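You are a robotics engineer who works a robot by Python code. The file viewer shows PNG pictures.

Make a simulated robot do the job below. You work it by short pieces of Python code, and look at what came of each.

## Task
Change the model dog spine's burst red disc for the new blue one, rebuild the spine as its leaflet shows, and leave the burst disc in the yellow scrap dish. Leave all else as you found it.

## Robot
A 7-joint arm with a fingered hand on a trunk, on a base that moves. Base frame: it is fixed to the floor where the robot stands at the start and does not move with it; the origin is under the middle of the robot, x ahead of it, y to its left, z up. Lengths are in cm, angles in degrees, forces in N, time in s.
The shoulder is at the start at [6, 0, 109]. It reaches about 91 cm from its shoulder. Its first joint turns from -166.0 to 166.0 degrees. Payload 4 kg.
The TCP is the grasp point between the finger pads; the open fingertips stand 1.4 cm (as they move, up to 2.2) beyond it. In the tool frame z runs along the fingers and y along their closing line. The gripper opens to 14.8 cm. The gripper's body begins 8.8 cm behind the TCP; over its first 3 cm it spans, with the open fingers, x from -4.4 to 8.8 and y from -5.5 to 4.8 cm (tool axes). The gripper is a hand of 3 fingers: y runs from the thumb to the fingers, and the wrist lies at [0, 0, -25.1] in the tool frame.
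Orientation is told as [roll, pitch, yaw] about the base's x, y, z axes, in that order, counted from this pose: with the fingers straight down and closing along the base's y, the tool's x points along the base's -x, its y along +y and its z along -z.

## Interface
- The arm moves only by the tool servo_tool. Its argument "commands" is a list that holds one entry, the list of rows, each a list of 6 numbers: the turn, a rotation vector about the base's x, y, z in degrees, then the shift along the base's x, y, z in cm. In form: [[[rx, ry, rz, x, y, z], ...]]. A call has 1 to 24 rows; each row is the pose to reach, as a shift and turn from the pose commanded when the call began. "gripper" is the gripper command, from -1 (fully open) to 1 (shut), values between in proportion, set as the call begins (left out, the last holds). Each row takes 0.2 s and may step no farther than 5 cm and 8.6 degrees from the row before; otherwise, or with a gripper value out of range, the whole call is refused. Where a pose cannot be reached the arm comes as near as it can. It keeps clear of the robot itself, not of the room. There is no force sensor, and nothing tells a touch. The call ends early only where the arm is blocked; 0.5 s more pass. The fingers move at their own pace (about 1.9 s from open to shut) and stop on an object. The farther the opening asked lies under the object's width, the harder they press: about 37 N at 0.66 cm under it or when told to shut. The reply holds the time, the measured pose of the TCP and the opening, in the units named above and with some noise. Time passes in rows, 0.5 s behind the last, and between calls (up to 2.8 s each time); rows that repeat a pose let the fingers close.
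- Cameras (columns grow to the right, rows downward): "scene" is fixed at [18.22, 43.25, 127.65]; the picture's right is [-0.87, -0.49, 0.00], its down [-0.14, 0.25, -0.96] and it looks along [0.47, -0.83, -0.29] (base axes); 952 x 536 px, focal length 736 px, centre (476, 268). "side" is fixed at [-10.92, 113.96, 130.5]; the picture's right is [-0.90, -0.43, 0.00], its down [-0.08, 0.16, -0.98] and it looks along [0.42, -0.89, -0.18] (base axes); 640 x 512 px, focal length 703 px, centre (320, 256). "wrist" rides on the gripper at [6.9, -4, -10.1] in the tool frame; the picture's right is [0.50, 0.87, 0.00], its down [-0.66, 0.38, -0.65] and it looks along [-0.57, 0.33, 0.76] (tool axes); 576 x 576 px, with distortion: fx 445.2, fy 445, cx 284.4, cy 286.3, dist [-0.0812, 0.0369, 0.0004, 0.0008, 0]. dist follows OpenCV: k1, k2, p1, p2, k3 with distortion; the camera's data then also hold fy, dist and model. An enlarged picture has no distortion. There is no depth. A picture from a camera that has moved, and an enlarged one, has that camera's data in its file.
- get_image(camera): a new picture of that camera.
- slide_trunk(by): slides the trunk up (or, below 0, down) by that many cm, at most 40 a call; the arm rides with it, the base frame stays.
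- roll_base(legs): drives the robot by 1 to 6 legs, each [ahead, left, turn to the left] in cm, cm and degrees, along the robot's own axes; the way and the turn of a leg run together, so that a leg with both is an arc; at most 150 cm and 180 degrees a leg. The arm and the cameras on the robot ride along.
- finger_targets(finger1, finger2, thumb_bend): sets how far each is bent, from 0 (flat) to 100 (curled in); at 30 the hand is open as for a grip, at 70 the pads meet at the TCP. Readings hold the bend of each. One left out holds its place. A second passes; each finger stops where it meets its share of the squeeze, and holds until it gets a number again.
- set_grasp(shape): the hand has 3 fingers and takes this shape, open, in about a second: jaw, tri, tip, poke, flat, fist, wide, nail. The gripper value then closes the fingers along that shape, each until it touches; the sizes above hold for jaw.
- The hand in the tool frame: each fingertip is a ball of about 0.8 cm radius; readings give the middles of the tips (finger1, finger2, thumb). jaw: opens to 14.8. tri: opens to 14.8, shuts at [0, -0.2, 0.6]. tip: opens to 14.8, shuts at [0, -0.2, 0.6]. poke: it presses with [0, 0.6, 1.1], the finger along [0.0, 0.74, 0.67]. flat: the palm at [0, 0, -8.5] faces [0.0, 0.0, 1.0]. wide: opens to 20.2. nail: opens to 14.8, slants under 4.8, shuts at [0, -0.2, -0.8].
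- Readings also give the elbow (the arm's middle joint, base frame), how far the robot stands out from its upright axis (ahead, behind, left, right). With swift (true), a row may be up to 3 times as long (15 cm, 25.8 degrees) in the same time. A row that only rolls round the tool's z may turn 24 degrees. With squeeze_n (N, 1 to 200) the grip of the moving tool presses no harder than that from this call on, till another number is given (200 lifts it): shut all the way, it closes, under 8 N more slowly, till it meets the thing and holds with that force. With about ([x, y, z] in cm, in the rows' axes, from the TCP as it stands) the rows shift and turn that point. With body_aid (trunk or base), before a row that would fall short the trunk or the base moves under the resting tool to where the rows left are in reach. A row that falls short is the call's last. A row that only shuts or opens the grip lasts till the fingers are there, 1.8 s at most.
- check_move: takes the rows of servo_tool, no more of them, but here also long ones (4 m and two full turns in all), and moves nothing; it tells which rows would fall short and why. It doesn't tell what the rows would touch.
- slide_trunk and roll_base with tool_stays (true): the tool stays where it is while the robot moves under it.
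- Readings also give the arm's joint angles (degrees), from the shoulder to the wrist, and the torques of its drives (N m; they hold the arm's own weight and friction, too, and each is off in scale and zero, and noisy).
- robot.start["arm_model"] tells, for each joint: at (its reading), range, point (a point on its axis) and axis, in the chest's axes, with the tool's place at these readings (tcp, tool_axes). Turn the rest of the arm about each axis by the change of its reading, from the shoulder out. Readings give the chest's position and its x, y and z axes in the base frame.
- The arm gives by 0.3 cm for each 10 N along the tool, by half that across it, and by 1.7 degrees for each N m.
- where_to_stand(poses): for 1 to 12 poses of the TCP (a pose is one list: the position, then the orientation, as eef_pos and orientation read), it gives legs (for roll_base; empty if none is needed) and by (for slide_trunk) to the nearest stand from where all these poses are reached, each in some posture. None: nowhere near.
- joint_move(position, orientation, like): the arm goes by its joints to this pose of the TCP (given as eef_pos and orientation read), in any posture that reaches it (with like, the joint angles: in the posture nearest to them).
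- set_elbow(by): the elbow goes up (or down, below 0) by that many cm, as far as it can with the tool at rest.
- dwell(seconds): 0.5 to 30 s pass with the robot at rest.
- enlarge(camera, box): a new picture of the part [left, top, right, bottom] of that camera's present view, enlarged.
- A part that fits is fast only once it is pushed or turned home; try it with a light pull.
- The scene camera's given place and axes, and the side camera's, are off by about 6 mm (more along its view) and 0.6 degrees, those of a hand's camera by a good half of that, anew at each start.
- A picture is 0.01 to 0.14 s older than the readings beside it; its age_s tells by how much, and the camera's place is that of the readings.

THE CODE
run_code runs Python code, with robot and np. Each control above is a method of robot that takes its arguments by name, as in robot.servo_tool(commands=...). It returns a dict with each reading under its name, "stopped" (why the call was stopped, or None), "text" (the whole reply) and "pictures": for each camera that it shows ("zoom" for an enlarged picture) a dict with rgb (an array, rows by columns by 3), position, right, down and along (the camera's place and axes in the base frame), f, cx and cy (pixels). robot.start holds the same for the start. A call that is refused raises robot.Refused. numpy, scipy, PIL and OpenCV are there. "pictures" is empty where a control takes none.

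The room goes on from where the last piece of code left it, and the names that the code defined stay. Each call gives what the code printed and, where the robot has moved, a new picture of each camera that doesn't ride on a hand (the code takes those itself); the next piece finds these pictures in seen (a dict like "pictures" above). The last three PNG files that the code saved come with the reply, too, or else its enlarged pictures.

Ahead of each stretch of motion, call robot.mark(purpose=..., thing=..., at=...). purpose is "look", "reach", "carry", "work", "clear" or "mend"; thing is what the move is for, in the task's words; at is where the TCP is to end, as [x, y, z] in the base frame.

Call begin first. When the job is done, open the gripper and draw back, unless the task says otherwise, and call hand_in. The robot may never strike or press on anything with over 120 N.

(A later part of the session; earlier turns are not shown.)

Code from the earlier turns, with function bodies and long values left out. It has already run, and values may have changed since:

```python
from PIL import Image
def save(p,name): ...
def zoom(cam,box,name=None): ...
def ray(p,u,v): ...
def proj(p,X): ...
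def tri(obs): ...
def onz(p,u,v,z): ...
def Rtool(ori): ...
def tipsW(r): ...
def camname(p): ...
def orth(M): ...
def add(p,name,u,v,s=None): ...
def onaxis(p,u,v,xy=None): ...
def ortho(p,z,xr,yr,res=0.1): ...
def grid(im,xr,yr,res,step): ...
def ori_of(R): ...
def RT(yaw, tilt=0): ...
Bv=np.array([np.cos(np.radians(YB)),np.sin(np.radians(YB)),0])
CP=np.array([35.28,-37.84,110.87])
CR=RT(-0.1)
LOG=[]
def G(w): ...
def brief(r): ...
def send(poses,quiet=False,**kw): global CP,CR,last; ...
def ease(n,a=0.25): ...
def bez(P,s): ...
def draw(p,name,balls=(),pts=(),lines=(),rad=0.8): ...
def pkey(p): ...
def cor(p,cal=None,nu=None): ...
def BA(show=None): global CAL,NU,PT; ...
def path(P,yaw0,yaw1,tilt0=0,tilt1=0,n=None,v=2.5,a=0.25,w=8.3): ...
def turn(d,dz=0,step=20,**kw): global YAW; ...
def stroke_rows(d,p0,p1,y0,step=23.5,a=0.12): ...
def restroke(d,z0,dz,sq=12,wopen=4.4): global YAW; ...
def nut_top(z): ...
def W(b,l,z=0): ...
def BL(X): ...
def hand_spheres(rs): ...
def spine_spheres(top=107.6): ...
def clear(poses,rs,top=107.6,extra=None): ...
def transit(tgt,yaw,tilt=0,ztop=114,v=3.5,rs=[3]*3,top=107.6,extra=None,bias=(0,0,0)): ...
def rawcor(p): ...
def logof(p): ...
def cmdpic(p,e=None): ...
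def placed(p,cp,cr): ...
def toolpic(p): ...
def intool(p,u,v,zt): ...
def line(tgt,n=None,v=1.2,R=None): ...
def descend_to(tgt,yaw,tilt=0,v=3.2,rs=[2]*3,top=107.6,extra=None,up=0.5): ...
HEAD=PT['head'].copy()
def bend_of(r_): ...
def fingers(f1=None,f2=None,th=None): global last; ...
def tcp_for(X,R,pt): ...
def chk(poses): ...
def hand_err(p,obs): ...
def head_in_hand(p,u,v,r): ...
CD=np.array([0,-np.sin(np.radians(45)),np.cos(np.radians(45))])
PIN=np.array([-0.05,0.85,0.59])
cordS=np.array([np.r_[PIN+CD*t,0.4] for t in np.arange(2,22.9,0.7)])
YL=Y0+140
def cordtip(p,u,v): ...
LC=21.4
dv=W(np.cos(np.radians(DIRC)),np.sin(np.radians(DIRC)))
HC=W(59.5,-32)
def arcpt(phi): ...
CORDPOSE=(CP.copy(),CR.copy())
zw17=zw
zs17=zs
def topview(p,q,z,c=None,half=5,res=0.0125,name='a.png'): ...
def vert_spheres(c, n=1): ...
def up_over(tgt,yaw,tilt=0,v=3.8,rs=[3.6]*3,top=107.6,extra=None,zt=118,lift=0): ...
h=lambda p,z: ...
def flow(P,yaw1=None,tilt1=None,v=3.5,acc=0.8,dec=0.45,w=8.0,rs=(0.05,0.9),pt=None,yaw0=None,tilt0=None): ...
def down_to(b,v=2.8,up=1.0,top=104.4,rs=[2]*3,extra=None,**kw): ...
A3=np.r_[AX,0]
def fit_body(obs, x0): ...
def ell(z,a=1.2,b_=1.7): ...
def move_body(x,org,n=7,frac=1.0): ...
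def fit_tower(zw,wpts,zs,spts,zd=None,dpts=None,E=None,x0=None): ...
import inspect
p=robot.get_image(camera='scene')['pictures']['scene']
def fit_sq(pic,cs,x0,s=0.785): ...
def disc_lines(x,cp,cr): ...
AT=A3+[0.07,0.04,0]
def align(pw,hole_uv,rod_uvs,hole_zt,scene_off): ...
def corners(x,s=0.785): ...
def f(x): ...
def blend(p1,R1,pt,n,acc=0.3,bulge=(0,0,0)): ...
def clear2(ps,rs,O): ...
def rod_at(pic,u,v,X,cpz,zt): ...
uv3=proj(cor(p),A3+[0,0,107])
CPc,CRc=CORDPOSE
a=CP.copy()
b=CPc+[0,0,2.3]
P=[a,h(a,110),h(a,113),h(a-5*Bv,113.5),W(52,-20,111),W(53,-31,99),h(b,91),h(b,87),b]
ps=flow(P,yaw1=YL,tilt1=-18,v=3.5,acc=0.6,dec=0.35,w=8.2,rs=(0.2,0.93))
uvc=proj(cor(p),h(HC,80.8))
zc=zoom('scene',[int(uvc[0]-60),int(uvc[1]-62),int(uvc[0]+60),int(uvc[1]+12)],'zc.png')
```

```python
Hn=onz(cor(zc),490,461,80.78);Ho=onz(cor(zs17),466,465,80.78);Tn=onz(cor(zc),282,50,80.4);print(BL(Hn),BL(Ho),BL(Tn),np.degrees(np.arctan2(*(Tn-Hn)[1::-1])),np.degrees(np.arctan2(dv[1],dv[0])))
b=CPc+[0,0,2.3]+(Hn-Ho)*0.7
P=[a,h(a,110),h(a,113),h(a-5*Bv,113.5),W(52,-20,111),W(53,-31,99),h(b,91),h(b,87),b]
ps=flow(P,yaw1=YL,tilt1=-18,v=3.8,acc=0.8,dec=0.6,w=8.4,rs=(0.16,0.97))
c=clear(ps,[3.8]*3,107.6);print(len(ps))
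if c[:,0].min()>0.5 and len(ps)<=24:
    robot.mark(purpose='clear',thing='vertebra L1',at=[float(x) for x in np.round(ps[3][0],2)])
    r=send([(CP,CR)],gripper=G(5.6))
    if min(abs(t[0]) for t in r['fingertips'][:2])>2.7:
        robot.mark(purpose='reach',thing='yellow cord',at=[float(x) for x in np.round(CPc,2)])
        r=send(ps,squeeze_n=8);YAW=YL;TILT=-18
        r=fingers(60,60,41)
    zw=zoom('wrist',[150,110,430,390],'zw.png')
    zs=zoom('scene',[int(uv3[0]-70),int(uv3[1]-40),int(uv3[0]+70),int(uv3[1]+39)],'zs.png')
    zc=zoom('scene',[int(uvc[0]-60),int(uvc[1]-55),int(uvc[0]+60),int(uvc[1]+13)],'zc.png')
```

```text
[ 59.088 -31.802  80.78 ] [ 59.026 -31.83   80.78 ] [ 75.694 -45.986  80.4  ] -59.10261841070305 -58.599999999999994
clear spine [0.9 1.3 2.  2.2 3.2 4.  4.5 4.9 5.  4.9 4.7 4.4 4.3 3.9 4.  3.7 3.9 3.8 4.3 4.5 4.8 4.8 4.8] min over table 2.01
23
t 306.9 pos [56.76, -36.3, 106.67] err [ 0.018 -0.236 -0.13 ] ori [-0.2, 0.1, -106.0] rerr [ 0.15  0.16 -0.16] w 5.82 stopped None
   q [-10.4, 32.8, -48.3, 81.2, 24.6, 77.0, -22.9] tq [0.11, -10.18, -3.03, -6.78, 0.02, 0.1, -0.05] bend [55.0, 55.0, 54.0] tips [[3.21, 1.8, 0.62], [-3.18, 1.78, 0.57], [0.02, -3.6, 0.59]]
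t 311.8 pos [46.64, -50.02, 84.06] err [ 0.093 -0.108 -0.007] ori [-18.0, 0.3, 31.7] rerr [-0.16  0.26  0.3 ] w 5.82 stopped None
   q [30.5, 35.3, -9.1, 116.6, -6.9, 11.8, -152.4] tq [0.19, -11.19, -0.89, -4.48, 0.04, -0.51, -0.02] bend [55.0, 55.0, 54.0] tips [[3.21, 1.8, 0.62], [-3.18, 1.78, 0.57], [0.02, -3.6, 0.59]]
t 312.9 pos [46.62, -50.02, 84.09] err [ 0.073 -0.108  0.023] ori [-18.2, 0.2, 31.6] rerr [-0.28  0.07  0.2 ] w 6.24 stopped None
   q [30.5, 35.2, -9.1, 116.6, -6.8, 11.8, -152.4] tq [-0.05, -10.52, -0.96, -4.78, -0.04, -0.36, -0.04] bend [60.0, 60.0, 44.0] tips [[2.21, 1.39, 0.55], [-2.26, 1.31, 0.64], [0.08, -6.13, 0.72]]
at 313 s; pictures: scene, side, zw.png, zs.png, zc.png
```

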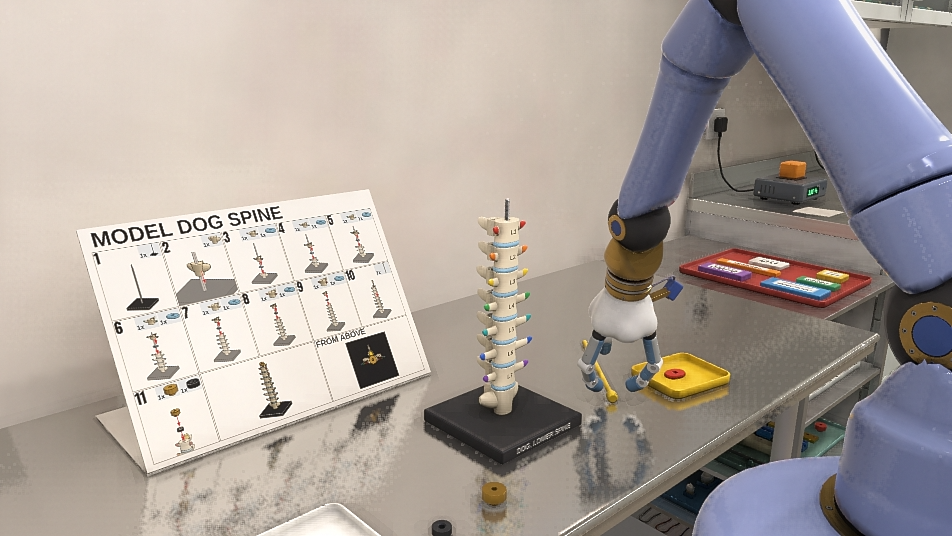

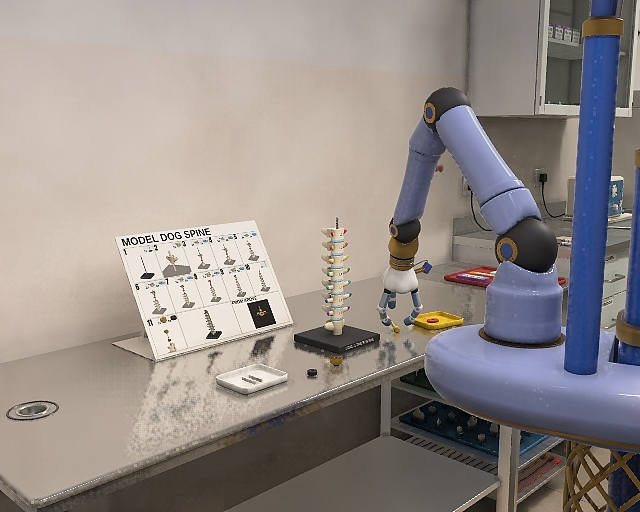

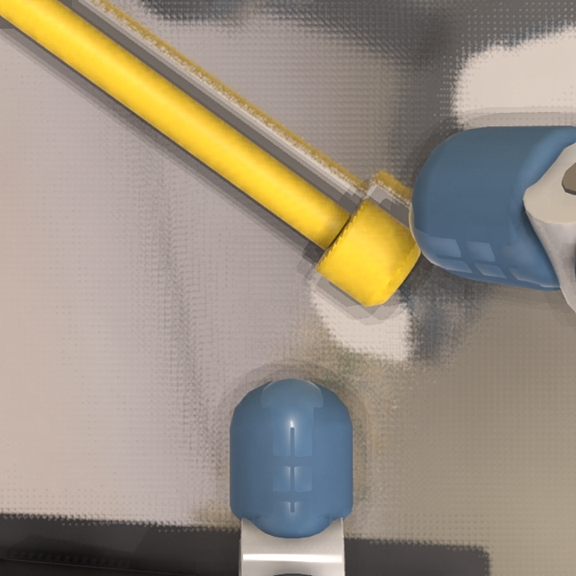

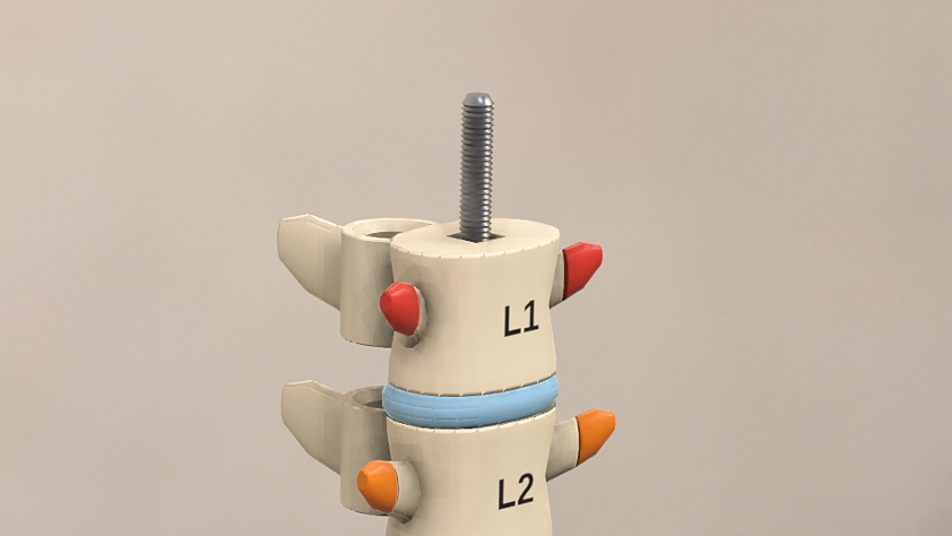

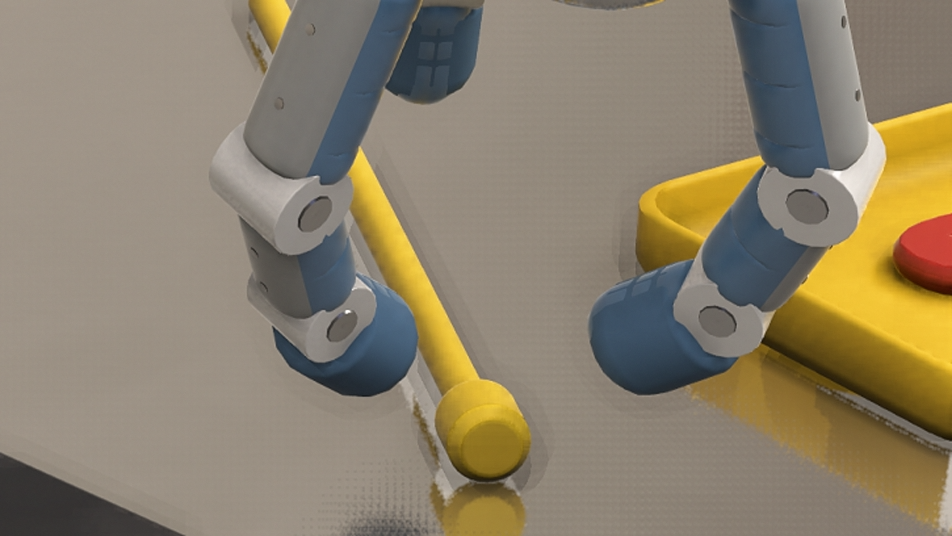

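```python
q=placed(zw,CP+[0,0,0.02],CR)
Hc=onz(q,368,253,80.78);S1=onz(q,20,12,80.72);S2=onz(q,320,222,80.77);print(Hc,np.degrees(np.arctan2(*(S1-S2)[1::-1])))
q17=placed(zw17,CPc+[0,0,0.02],CRc);H17=onz(q17,246,257,80.78);print('ref: head rel pinch',CRc.T@(H17-CPc))
PINC=np.array([-0.02,0.8,0.6])
tg=h(Hc,80.99)-CR@PINC;print(tg,CPc)
r=send(line(tg,n=4))
zw=zoom('wrist',[190,170,410,390],'zw.png')
zc=zoom('scene',[int(uvc[0]-60),int(uvc[1]-55),int(uvc[0]+60),int(uvc[1]+13)],'zc.png')
```

```text
[ 46.245 -49.487  80.78 ] -58.333550993886625
ref: head rel pinch [0.153 0.696 0.811]
[ 46.528 -49.989  81.808] [ 46.499 -49.917  81.767]
t 314.2 pos [46.67, -50.24, 81.97] err [ 0.142 -0.251  0.162] ori [-18.2, 0.2, 31.7] rerr [-0.28  0.07  0.3 ] w 6.32 stopped None
   q [30.6, 38.4, -9.0, 116.1, -7.1, 9.1, -151.7] tq [0.46, -9.88, -0.54, -3.89, 0.01, -0.21, -0.08] bend [60.0, 60.0, 43.0] tips [[2.33, 1.25, 0.62], [-2.26, 1.31, 0.64], [0.04, -6.21, 0.67]]
at 314 s; pictures: scene, side, zw.png, zc.png
```

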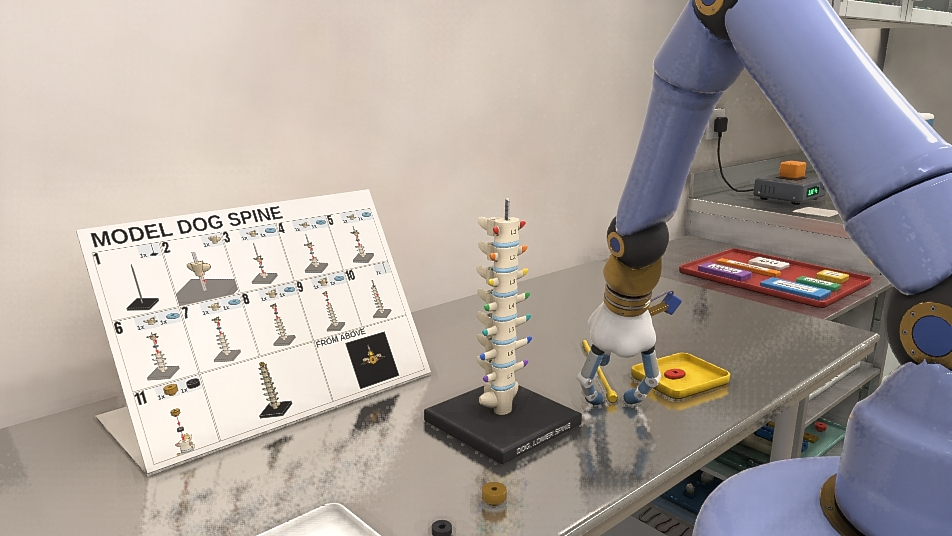

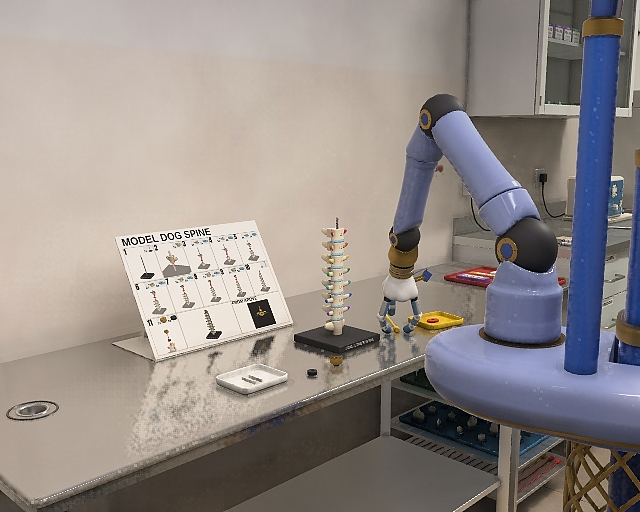

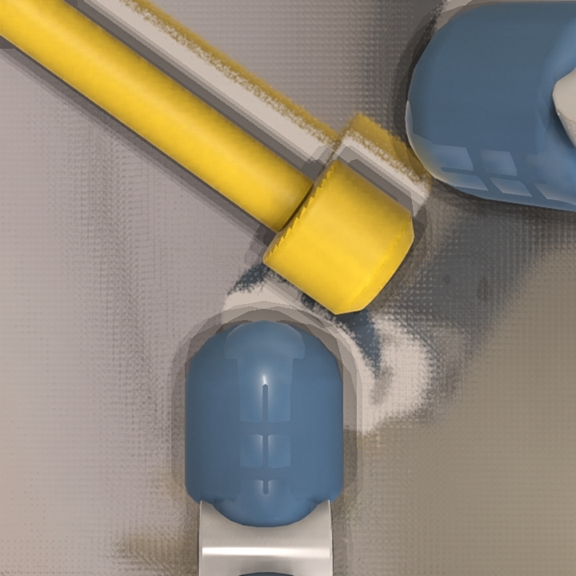

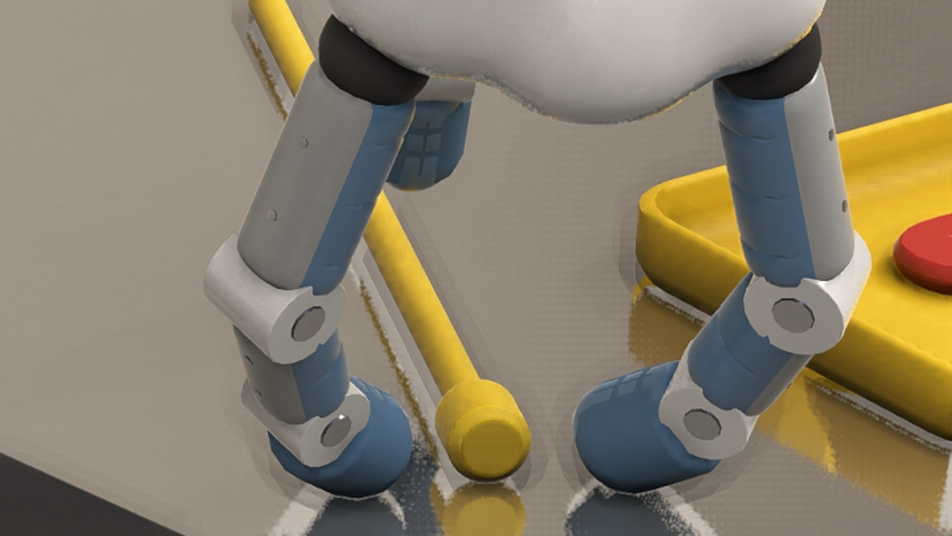

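```python
for dz in (0.05,0.12,0.2):
    q=placed(zw,CP+[0,0,dz],CR);Hc=onz(q,341,236,80.78);print(dz,CR.T@(Hc-CP-[0,0,dz]))
r=fingers(66.3,66.3,41)
zw=zoom('wrist',[190,170,410,390],'zw.png')
zc=zoom('scene',[int(uvc[0]-60),int(uvc[1]-55),int(uvc[0]+60),int(uvc[1]+13)],'zc.png')
```

```text
0.05 [0.172 0.911 0.837]
0.12 [0.133 0.941 0.901]
0.2 [0.088 0.975 0.974]
t 315.1 pos [46.67, -50.25, 81.98] err [ 0.142 -0.261  0.172] ori [-18.2, 0.2, 31.7] rerr [-0.28  0.07  0.3 ] w 6.22 stopped None
   q [30.6, 38.4, -9.0, 116.1, -7.1, 9.1, -151.7] tq [-0.04, -10.01, -0.67, -3.32, 0.01, 0.0, -0.03] bend [61.0, 61.0, 43.0] tips [[2.1, 1.22, 0.55], [-2.1, 1.25, 0.57], [0.04, -6.21, 0.67]]
at 315 s; pictures: scene, side, zw.png, zc.png
```

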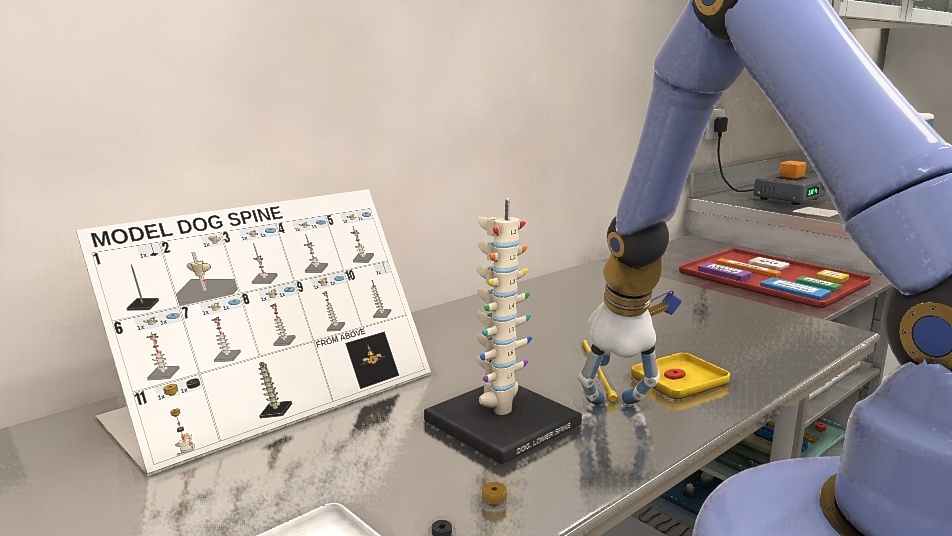

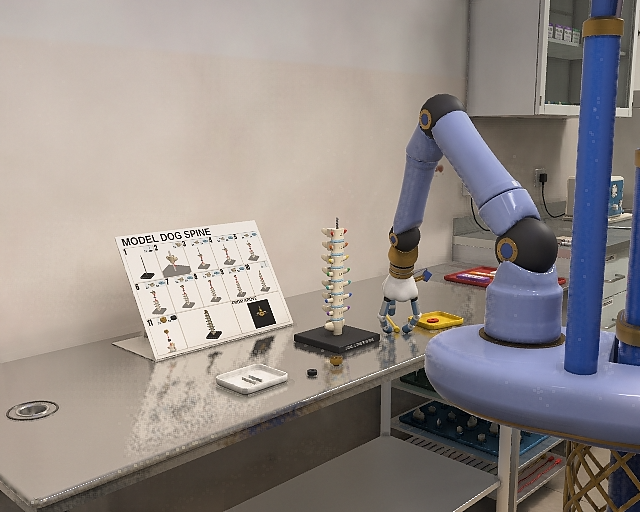

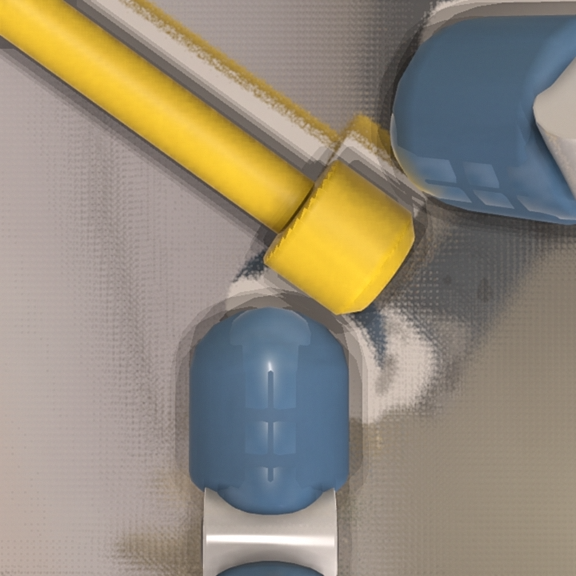

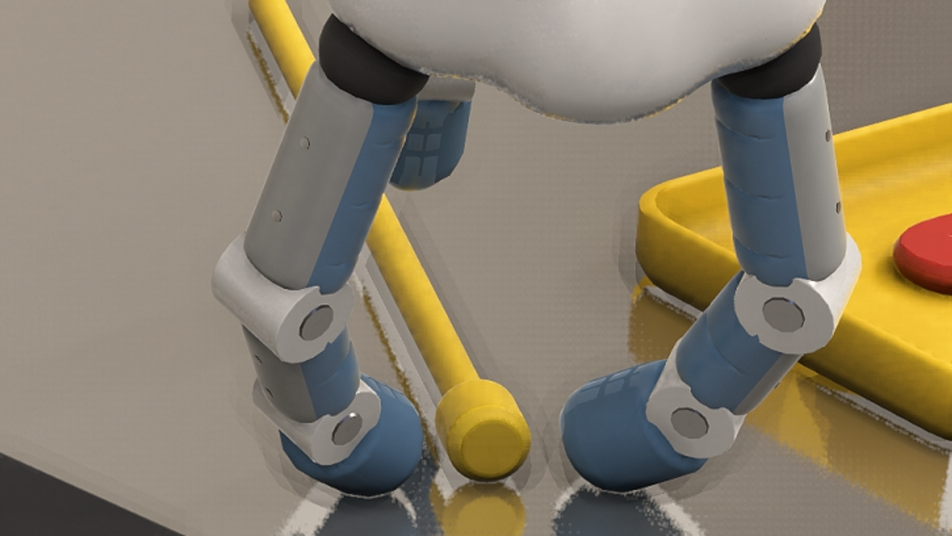

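```python
hx=CR[:,0];hy=-dv
r=send([(CP+0.10*hx+0.05*hy+[0,0,0.2],CR)])
r=fingers(64.3,64.3)
zw=zoom('wrist',[190,170,410,390],'zw.png')
zc=zoom('scene',[int(uvc[0]-60),int(uvc[1]-55),int(uvc[0]+60),int(uvc[1]+13)],'zc.png')
```

```text
t 315.8 pos [46.43, -50.23, 81.96] err [ 0.013 -0.232 -0.048] ori [-17.9, 0.2, 31.6] rerr [-0.02  0.22  0.2 ] w 6.37 stopped None
   q [30.9, 38.0, -8.9, 116.5, -7.2, 9.1, -151.8] tq [-0.44, -10.55, -0.98, -4.05, -0.04, -0.16, 0.01] bend [60.0, 60.0, 43.0] tips [[2.28, 1.26, 0.64], [-2.27, 1.2, 0.68], [0.04, -6.21, 0.67]]
t 316.7 pos [46.44, -50.23, 81.93] err [ 0.023 -0.232 -0.078] ori [-18.1, 0.2, 31.6] rerr [-0.19  0.12  0.2 ] w 6.0 stopped None
   q [30.8, 38.1, -9.0, 116.5, -7.2, 9.0, -151.8] tq [-0.1, -10.88, -0.79, -4.6, -0.04, -0.4, -0.05] bend [63.0, 62.0, 43.0] tips [[1.8, 1.06, 0.63], [-1.9, 1.03, 0.63], [0.04, -6.21, 0.67]]
at 317 s; pictures: scene, side, zw.png, zc.png
```

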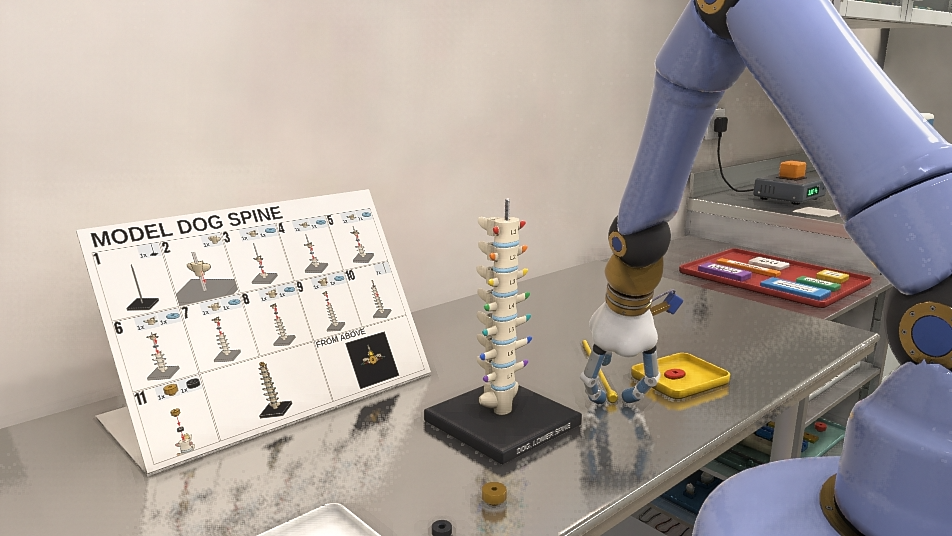

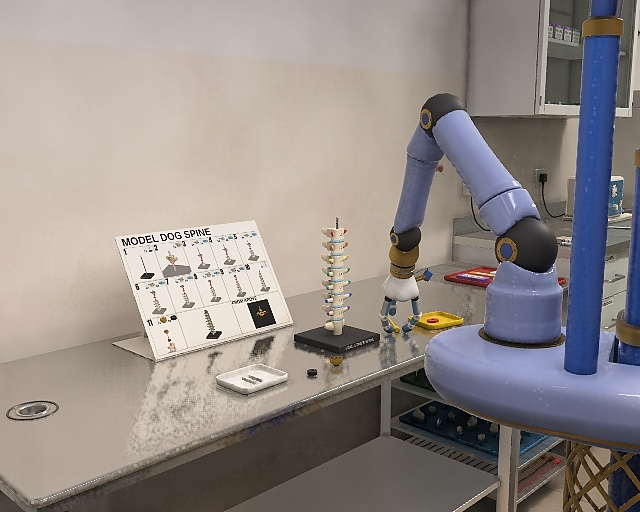

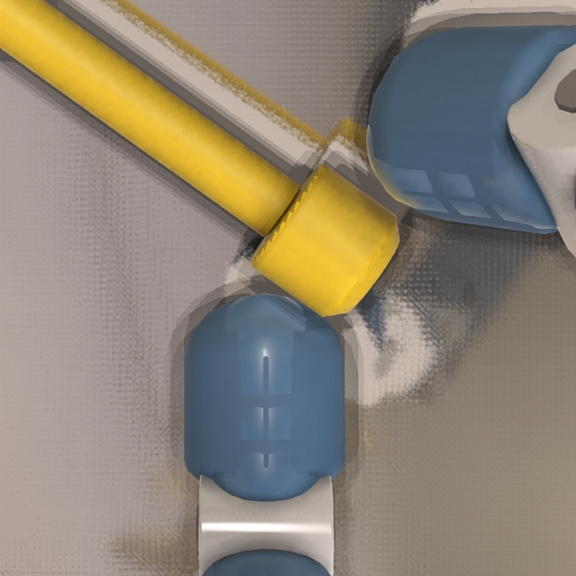

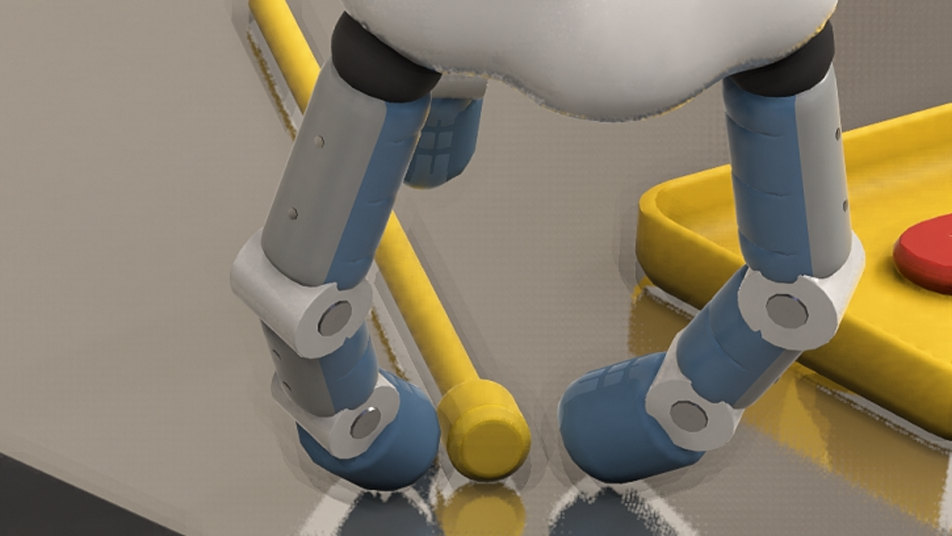

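```python
r=send([(CP+[0,0,-0.1]-0.04*hx,CR)])
r=fingers(66.5,66.5)
zw=zoom('wrist',[190,170,410,390],'zw.png')
zc=zoom('scene',[int(uvc[0]-60),int(uvc[1]-55),int(uvc[0]+60),int(uvc[1]+13)],'zc.png')
```

```text
t 317.2 pos [46.49, -50.14, 81.87] err [ 0.039 -0.162 -0.038] ori [-18.1, 0.2, 31.6] rerr [-0.19  0.12  0.2 ] w 6.01 stopped None
   q [30.6, 38.2, -9.0, 116.4, -7.2, 9.0, -151.6] tq [0.55, -10.79, -0.8, -4.36, -0.07, -0.37, -0.06] bend [63.0, 62.0, 43.0] tips [[1.8, 1.06, 0.63], [-1.9, 1.0, 0.67], [0.04, -6.21, 0.67]]
t 318.0 pos [46.48, -50.14, 81.87] err [ 0.029 -0.162 -0.038] ori [-18.1, 0.2, 31.6] rerr [-0.19  0.12  0.2 ] w 5.65 stopped None
   q [30.7, 38.2, -9.0, 116.4, -7.2, 9.0, -151.7] tq [0.59, -10.77, -0.84, -4.33, -0.01, -0.28, -0.03] bend [66.0, 64.0, 43.0] tips [[1.34, 0.9, 0.58], [-1.6, 0.89, 0.75], [0.04, -6.21, 0.67]]
at 318 s; pictures: scene, side, zw.png, zc.png
```

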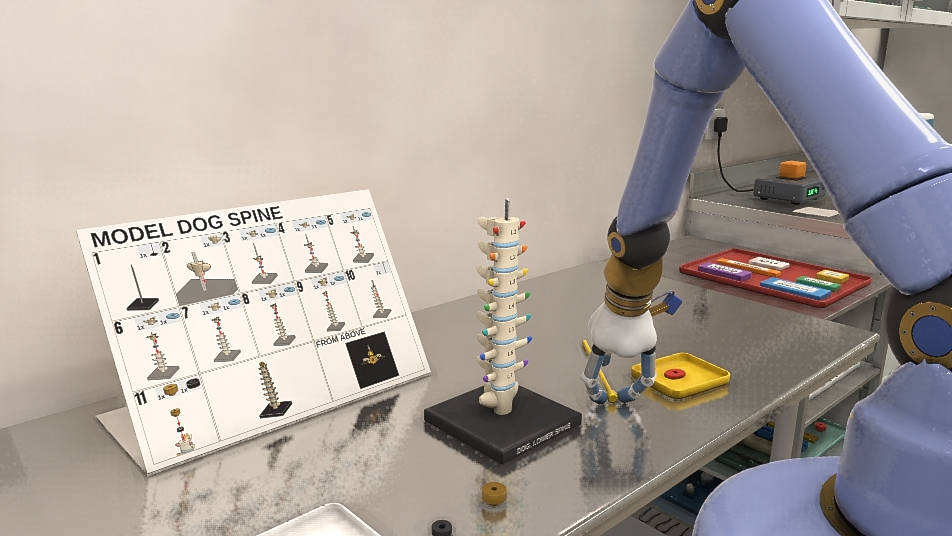

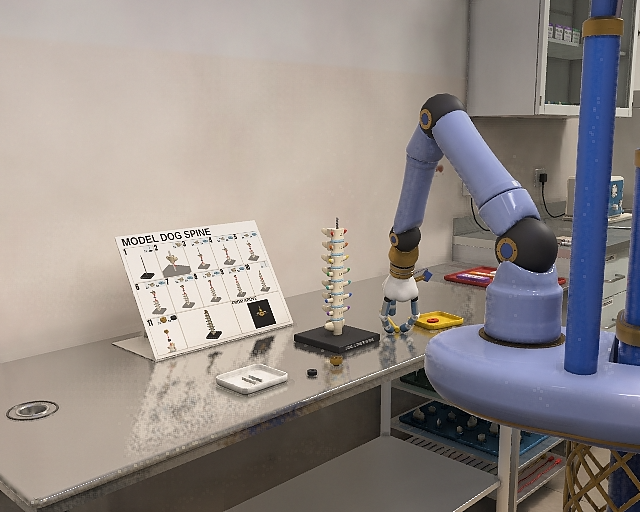

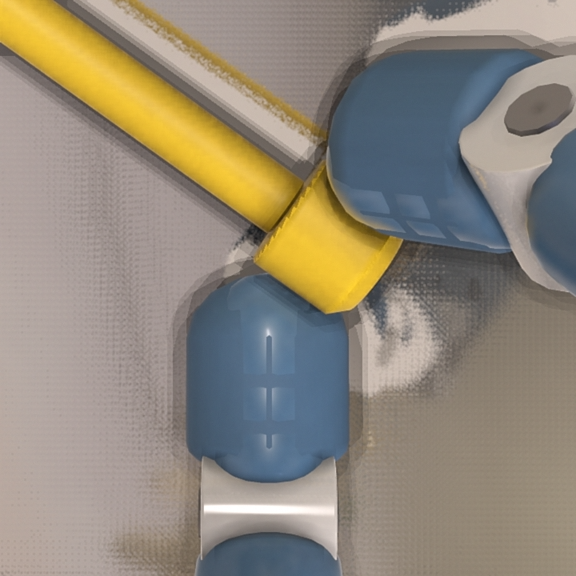

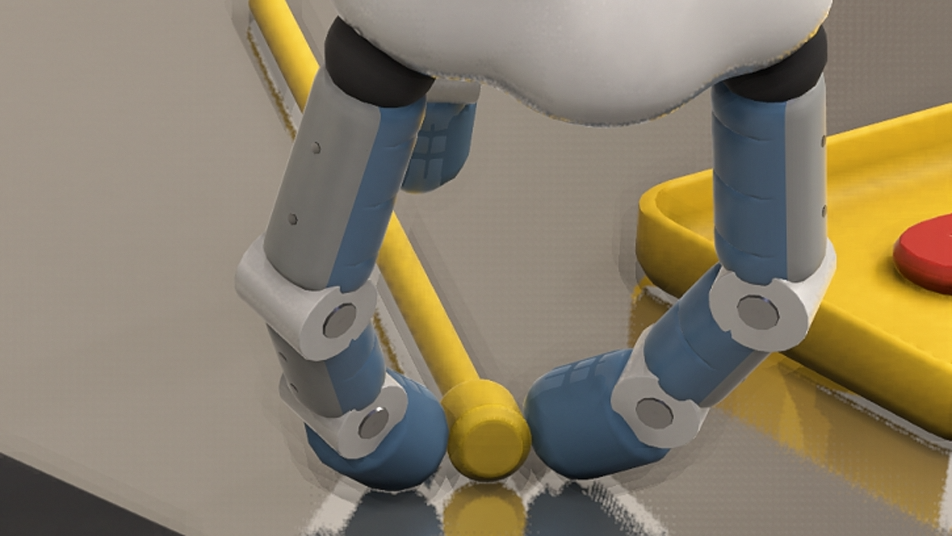

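```python
robot.mark(purpose='carry',thing='yellow cord',at=[58.0,-36.6,108.2])
a=CP.copy()
r=send([(a+[0,0,d],CR) for d in (0.15,0.5,1.0,1.5)])
zw=zoom('wrist',[190,170,410,390],'zw.png')
zc=zoom('scene',[int(uvc[0]-60),int(uvc[1]-55),int(uvc[0]+60),int(uvc[1]+13)],'zc.png')
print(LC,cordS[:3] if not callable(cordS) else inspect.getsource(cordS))
```

```text
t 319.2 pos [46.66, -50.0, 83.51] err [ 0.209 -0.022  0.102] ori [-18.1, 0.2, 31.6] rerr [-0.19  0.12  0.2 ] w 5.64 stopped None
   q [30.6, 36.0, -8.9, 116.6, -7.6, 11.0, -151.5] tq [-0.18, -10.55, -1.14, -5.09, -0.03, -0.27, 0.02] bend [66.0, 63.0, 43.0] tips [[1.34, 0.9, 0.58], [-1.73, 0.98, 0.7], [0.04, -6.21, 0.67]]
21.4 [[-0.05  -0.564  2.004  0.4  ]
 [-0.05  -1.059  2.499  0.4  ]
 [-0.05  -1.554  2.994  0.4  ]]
at 319 s; pictures: scene, side, zw.png, zc.png
```

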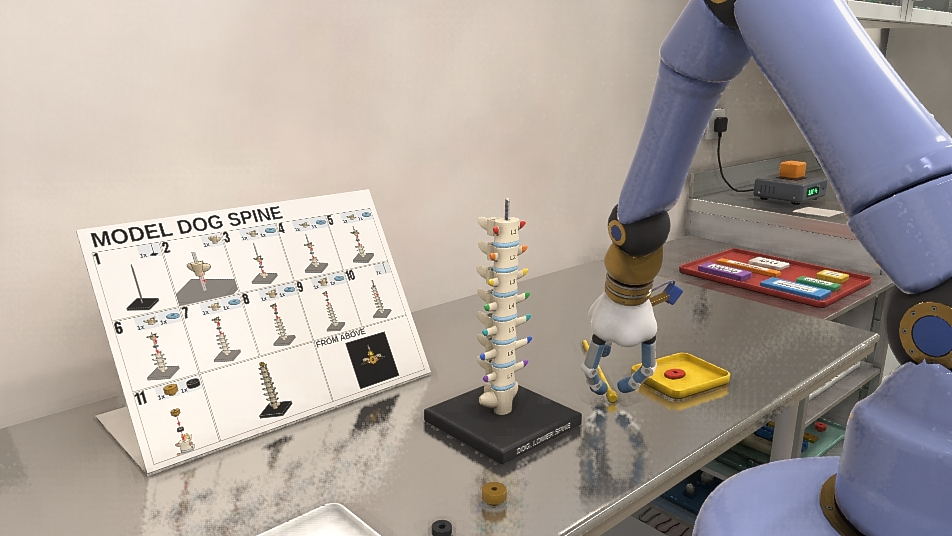

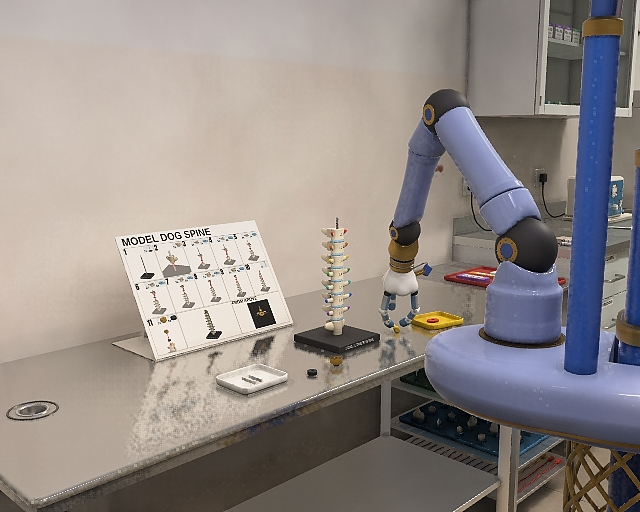

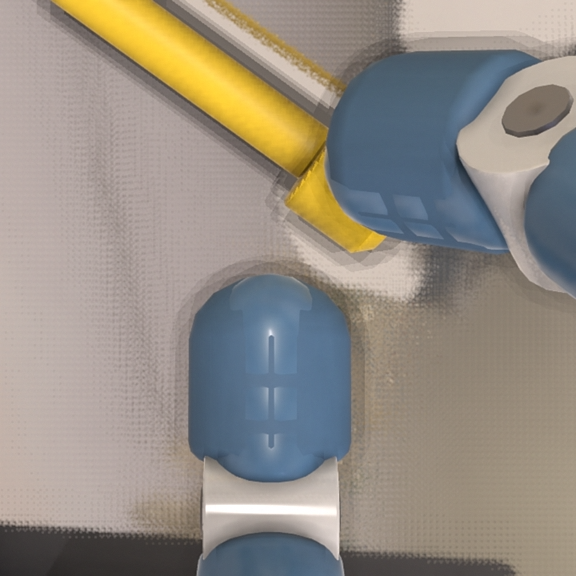

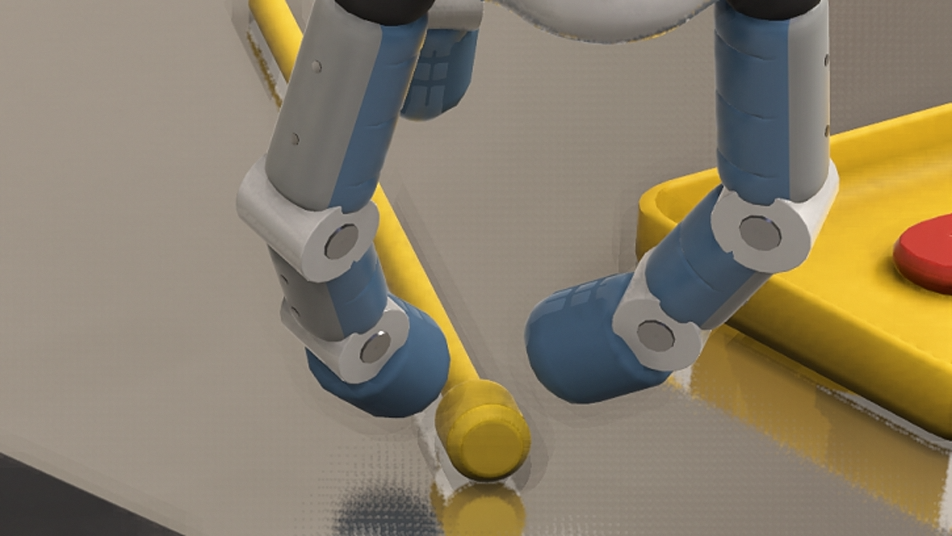

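```python
robot.mark(purpose='mend',thing='yellow cord',at=[float(x) for x in np.round(h(a,81.98),2)])
r=fingers(63,63)
r=send(line(h(a-0.04*hx,81.98),n=3),squeeze_n=16)
zw=zoom('wrist',[190,170,410,390],'zw0.png')
r=fingers(66.2,66.2)
zw=zoom('wrist',[190,170,410,390],'zw.png')
zc=zoom('scene',[int(uvc[0]-60),int(uvc[1]-55),int(uvc[0]+60),int(uvc[1]+13)],'zc.png')
```

```text
t 320.1 pos [46.67, -50.01, 83.51] err [ 0.219 -0.032  0.102] ori [-18.1, 0.2, 31.6] rerr [-0.19  0.12  0.2 ] w 5.99 stopped None
   q [30.6, 36.1, -8.9, 116.6, -7.6, 11.0, -151.5] tq [0.06, -10.58, -0.72, -4.89, -0.03, -0.4, -0.04] bend [63.0, 63.0, 43.0] tips [[1.73, 1.02, 0.55], [-1.79, 0.96, 0.58], [0.04, -6.21, 0.67]]
t 321.1 pos [46.45, -50.09, 82.08] err [-0.035 -0.133  0.1  ] ori [-18.1, 0.2, 31.6] rerr [-0.19  0.12  0.2 ] w 5.9 stopped None
   q [30.6, 38.1, -8.9, 116.3, -7.7, 9.2, -151.0] tq [-0.14, -11.31, -1.02, -4.25, -0.03, -0.44, -0.05] bend [63.0, 63.0, 43.0] tips [[1.73, 1.02, 0.55], [-1.79, 0.96, 0.58], [-0.05, -6.08, 0.63]]
t 322.3 pos [46.42, -50.08, 82.13] err [-0.065 -0.123  0.15 ] ori [-18.0, 0.2, 31.6] rerr [-0.1   0.17  0.2 ] w 5.5 stopped None
   q [30.6, 38.1, -8.9, 116.4, -7.8, 9.2, -151.1] tq [0.09, -10.82, -0.83, -4.54, -0.04, -0.47, -0.04] bend [66.0, 66.0, 43.0] tips [[1.28, 0.75, 0.74], [-1.32, 0.71, 0.69], [-0.05, -6.08, 0.63]]
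at 322 s; pictures: scene, side, zw0.png, zw.png, zc.png
```

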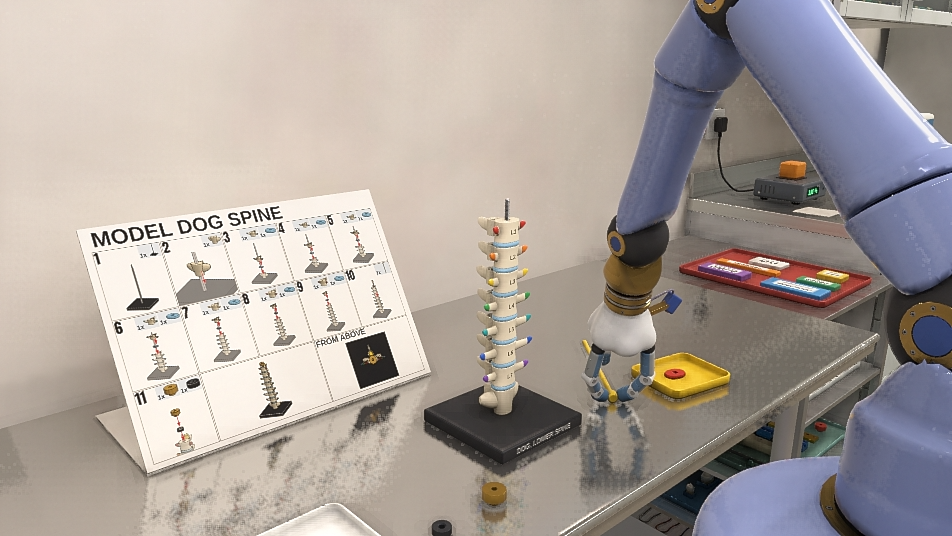

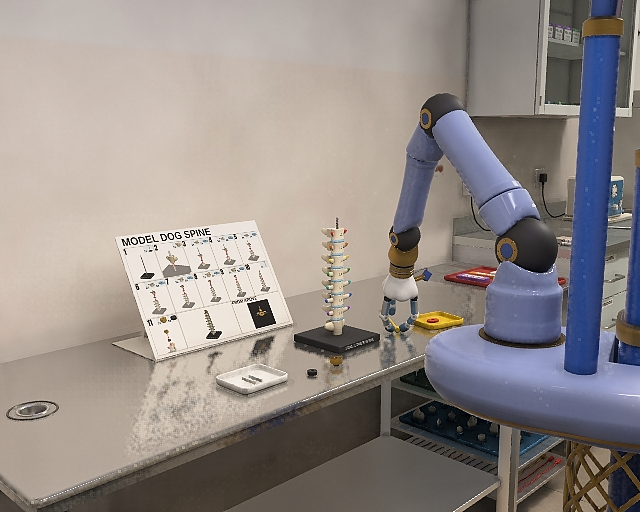

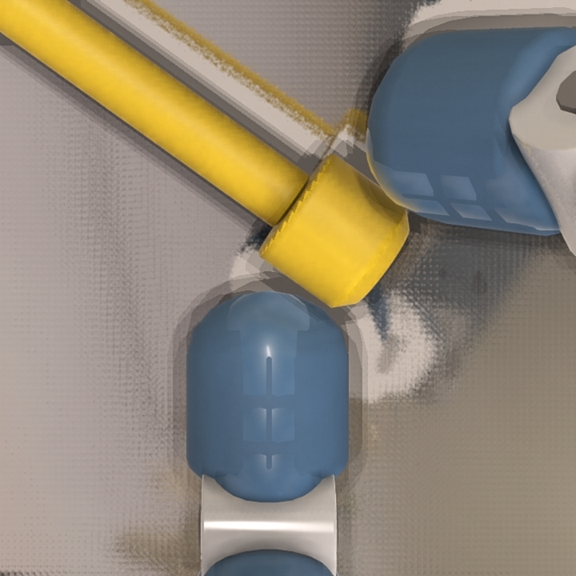

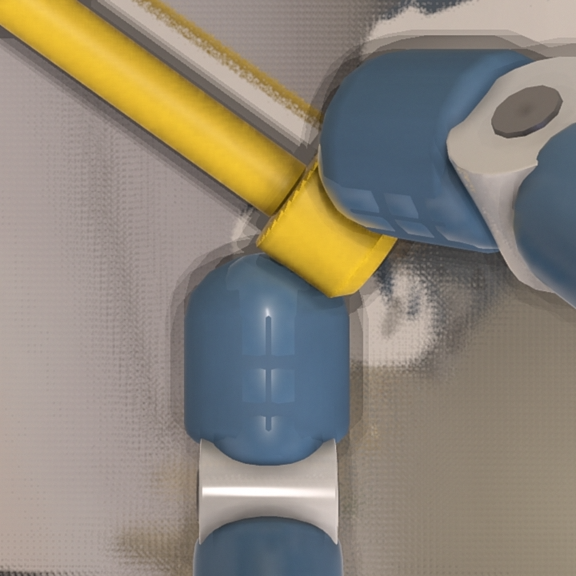

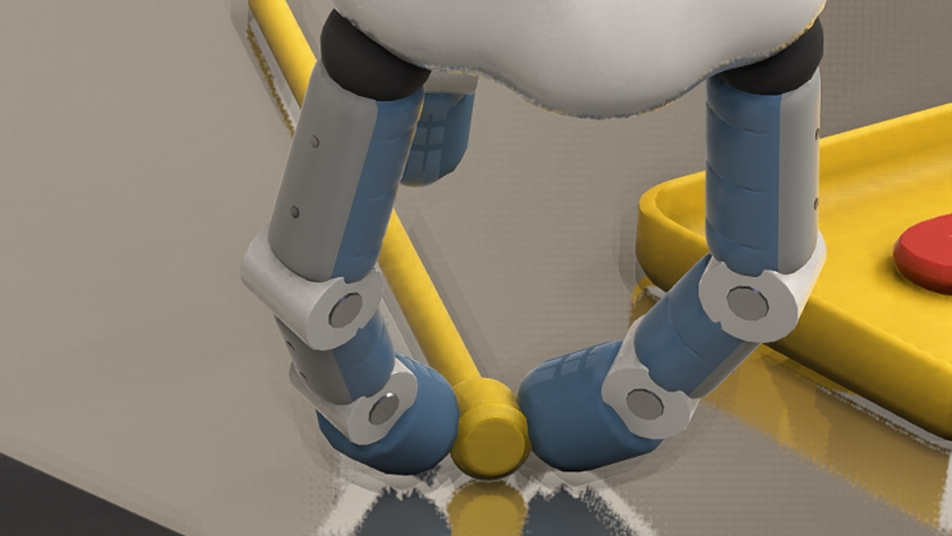

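```python
r=fingers(63.8,63.8)
r=send([(CP+[0,0,-0.2]+0.06*hy,CR)])
zc=zoom('scene',[int(uvc[0]-60),int(uvc[1]-55),int(uvc[0]+60),int(uvc[1]+13)],'zc0.png')
r=fingers(66.2,66.2)
zw=zoom('wrist',[190,170,410,390],'zw.png')
zc=zoom('scene',[int(uvc[0]-60),int(uvc[1]-55),int(uvc[0]+60),int(uvc[1]+13)],'zc.png')
```

```text
t 323.2 pos [46.43, -50.09, 82.1] err [-0.055 -0.133  0.12 ] ori [-18.1, 0.1, 31.7] rerr [-0.14  0.03  0.3 ] w 5.89 stopped None
   q [30.6, 38.1, -8.9, 116.4, -7.8, 9.2, -151.1] tq [-0.13, -10.81, -0.94, -4.49, 0.0, -0.41, -0.05] bend [63.0, 63.0, 43.0] tips [[1.83, 1.11, 0.57], [-1.77, 1.02, 0.57], [-0.05, -6.08, 0.63]]
t 324.0 pos [46.63, -49.97, 81.83] err [ 0.176 -0.064  0.05 ] ori [-18.1, 0.1, 31.7] rerr [-0.14  0.03  0.3 ] w 5.88 stopped None
   q [30.5, 38.3, -9.0, 116.5, -7.8, 8.8, -150.9] tq [0.14, -10.65, -0.71, -4.4, -0.02, -0.48, -0.04] bend [63.0, 63.0, 43.0] tips [[1.82, 1.0, 0.64], [-1.77, 1.02, 0.57], [-0.05, -6.08, 0.63]]
t 325.3 pos [46.62, -49.98, 81.8] err [ 0.166 -0.074  0.02 ] ori [-18.1, 0.1, 31.7] rerr [-0.14  0.03  0.3 ] w 5.55 stopped None
   q [30.5, 38.4, -9.0, 116.5, -7.8, 8.8, -150.9] tq [-0.14, -10.82, -1.01, -4.48, -0.01, -0.39, -0.04] bend [66.0, 66.0, 43.0] tips [[1.3, 0.82, 0.65], [-1.37, 0.67, 0.62], [-0.05, -6.08, 0.63]]
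at 325 s; pictures: scene, side, zc0.png, zw.png, zc.png
```

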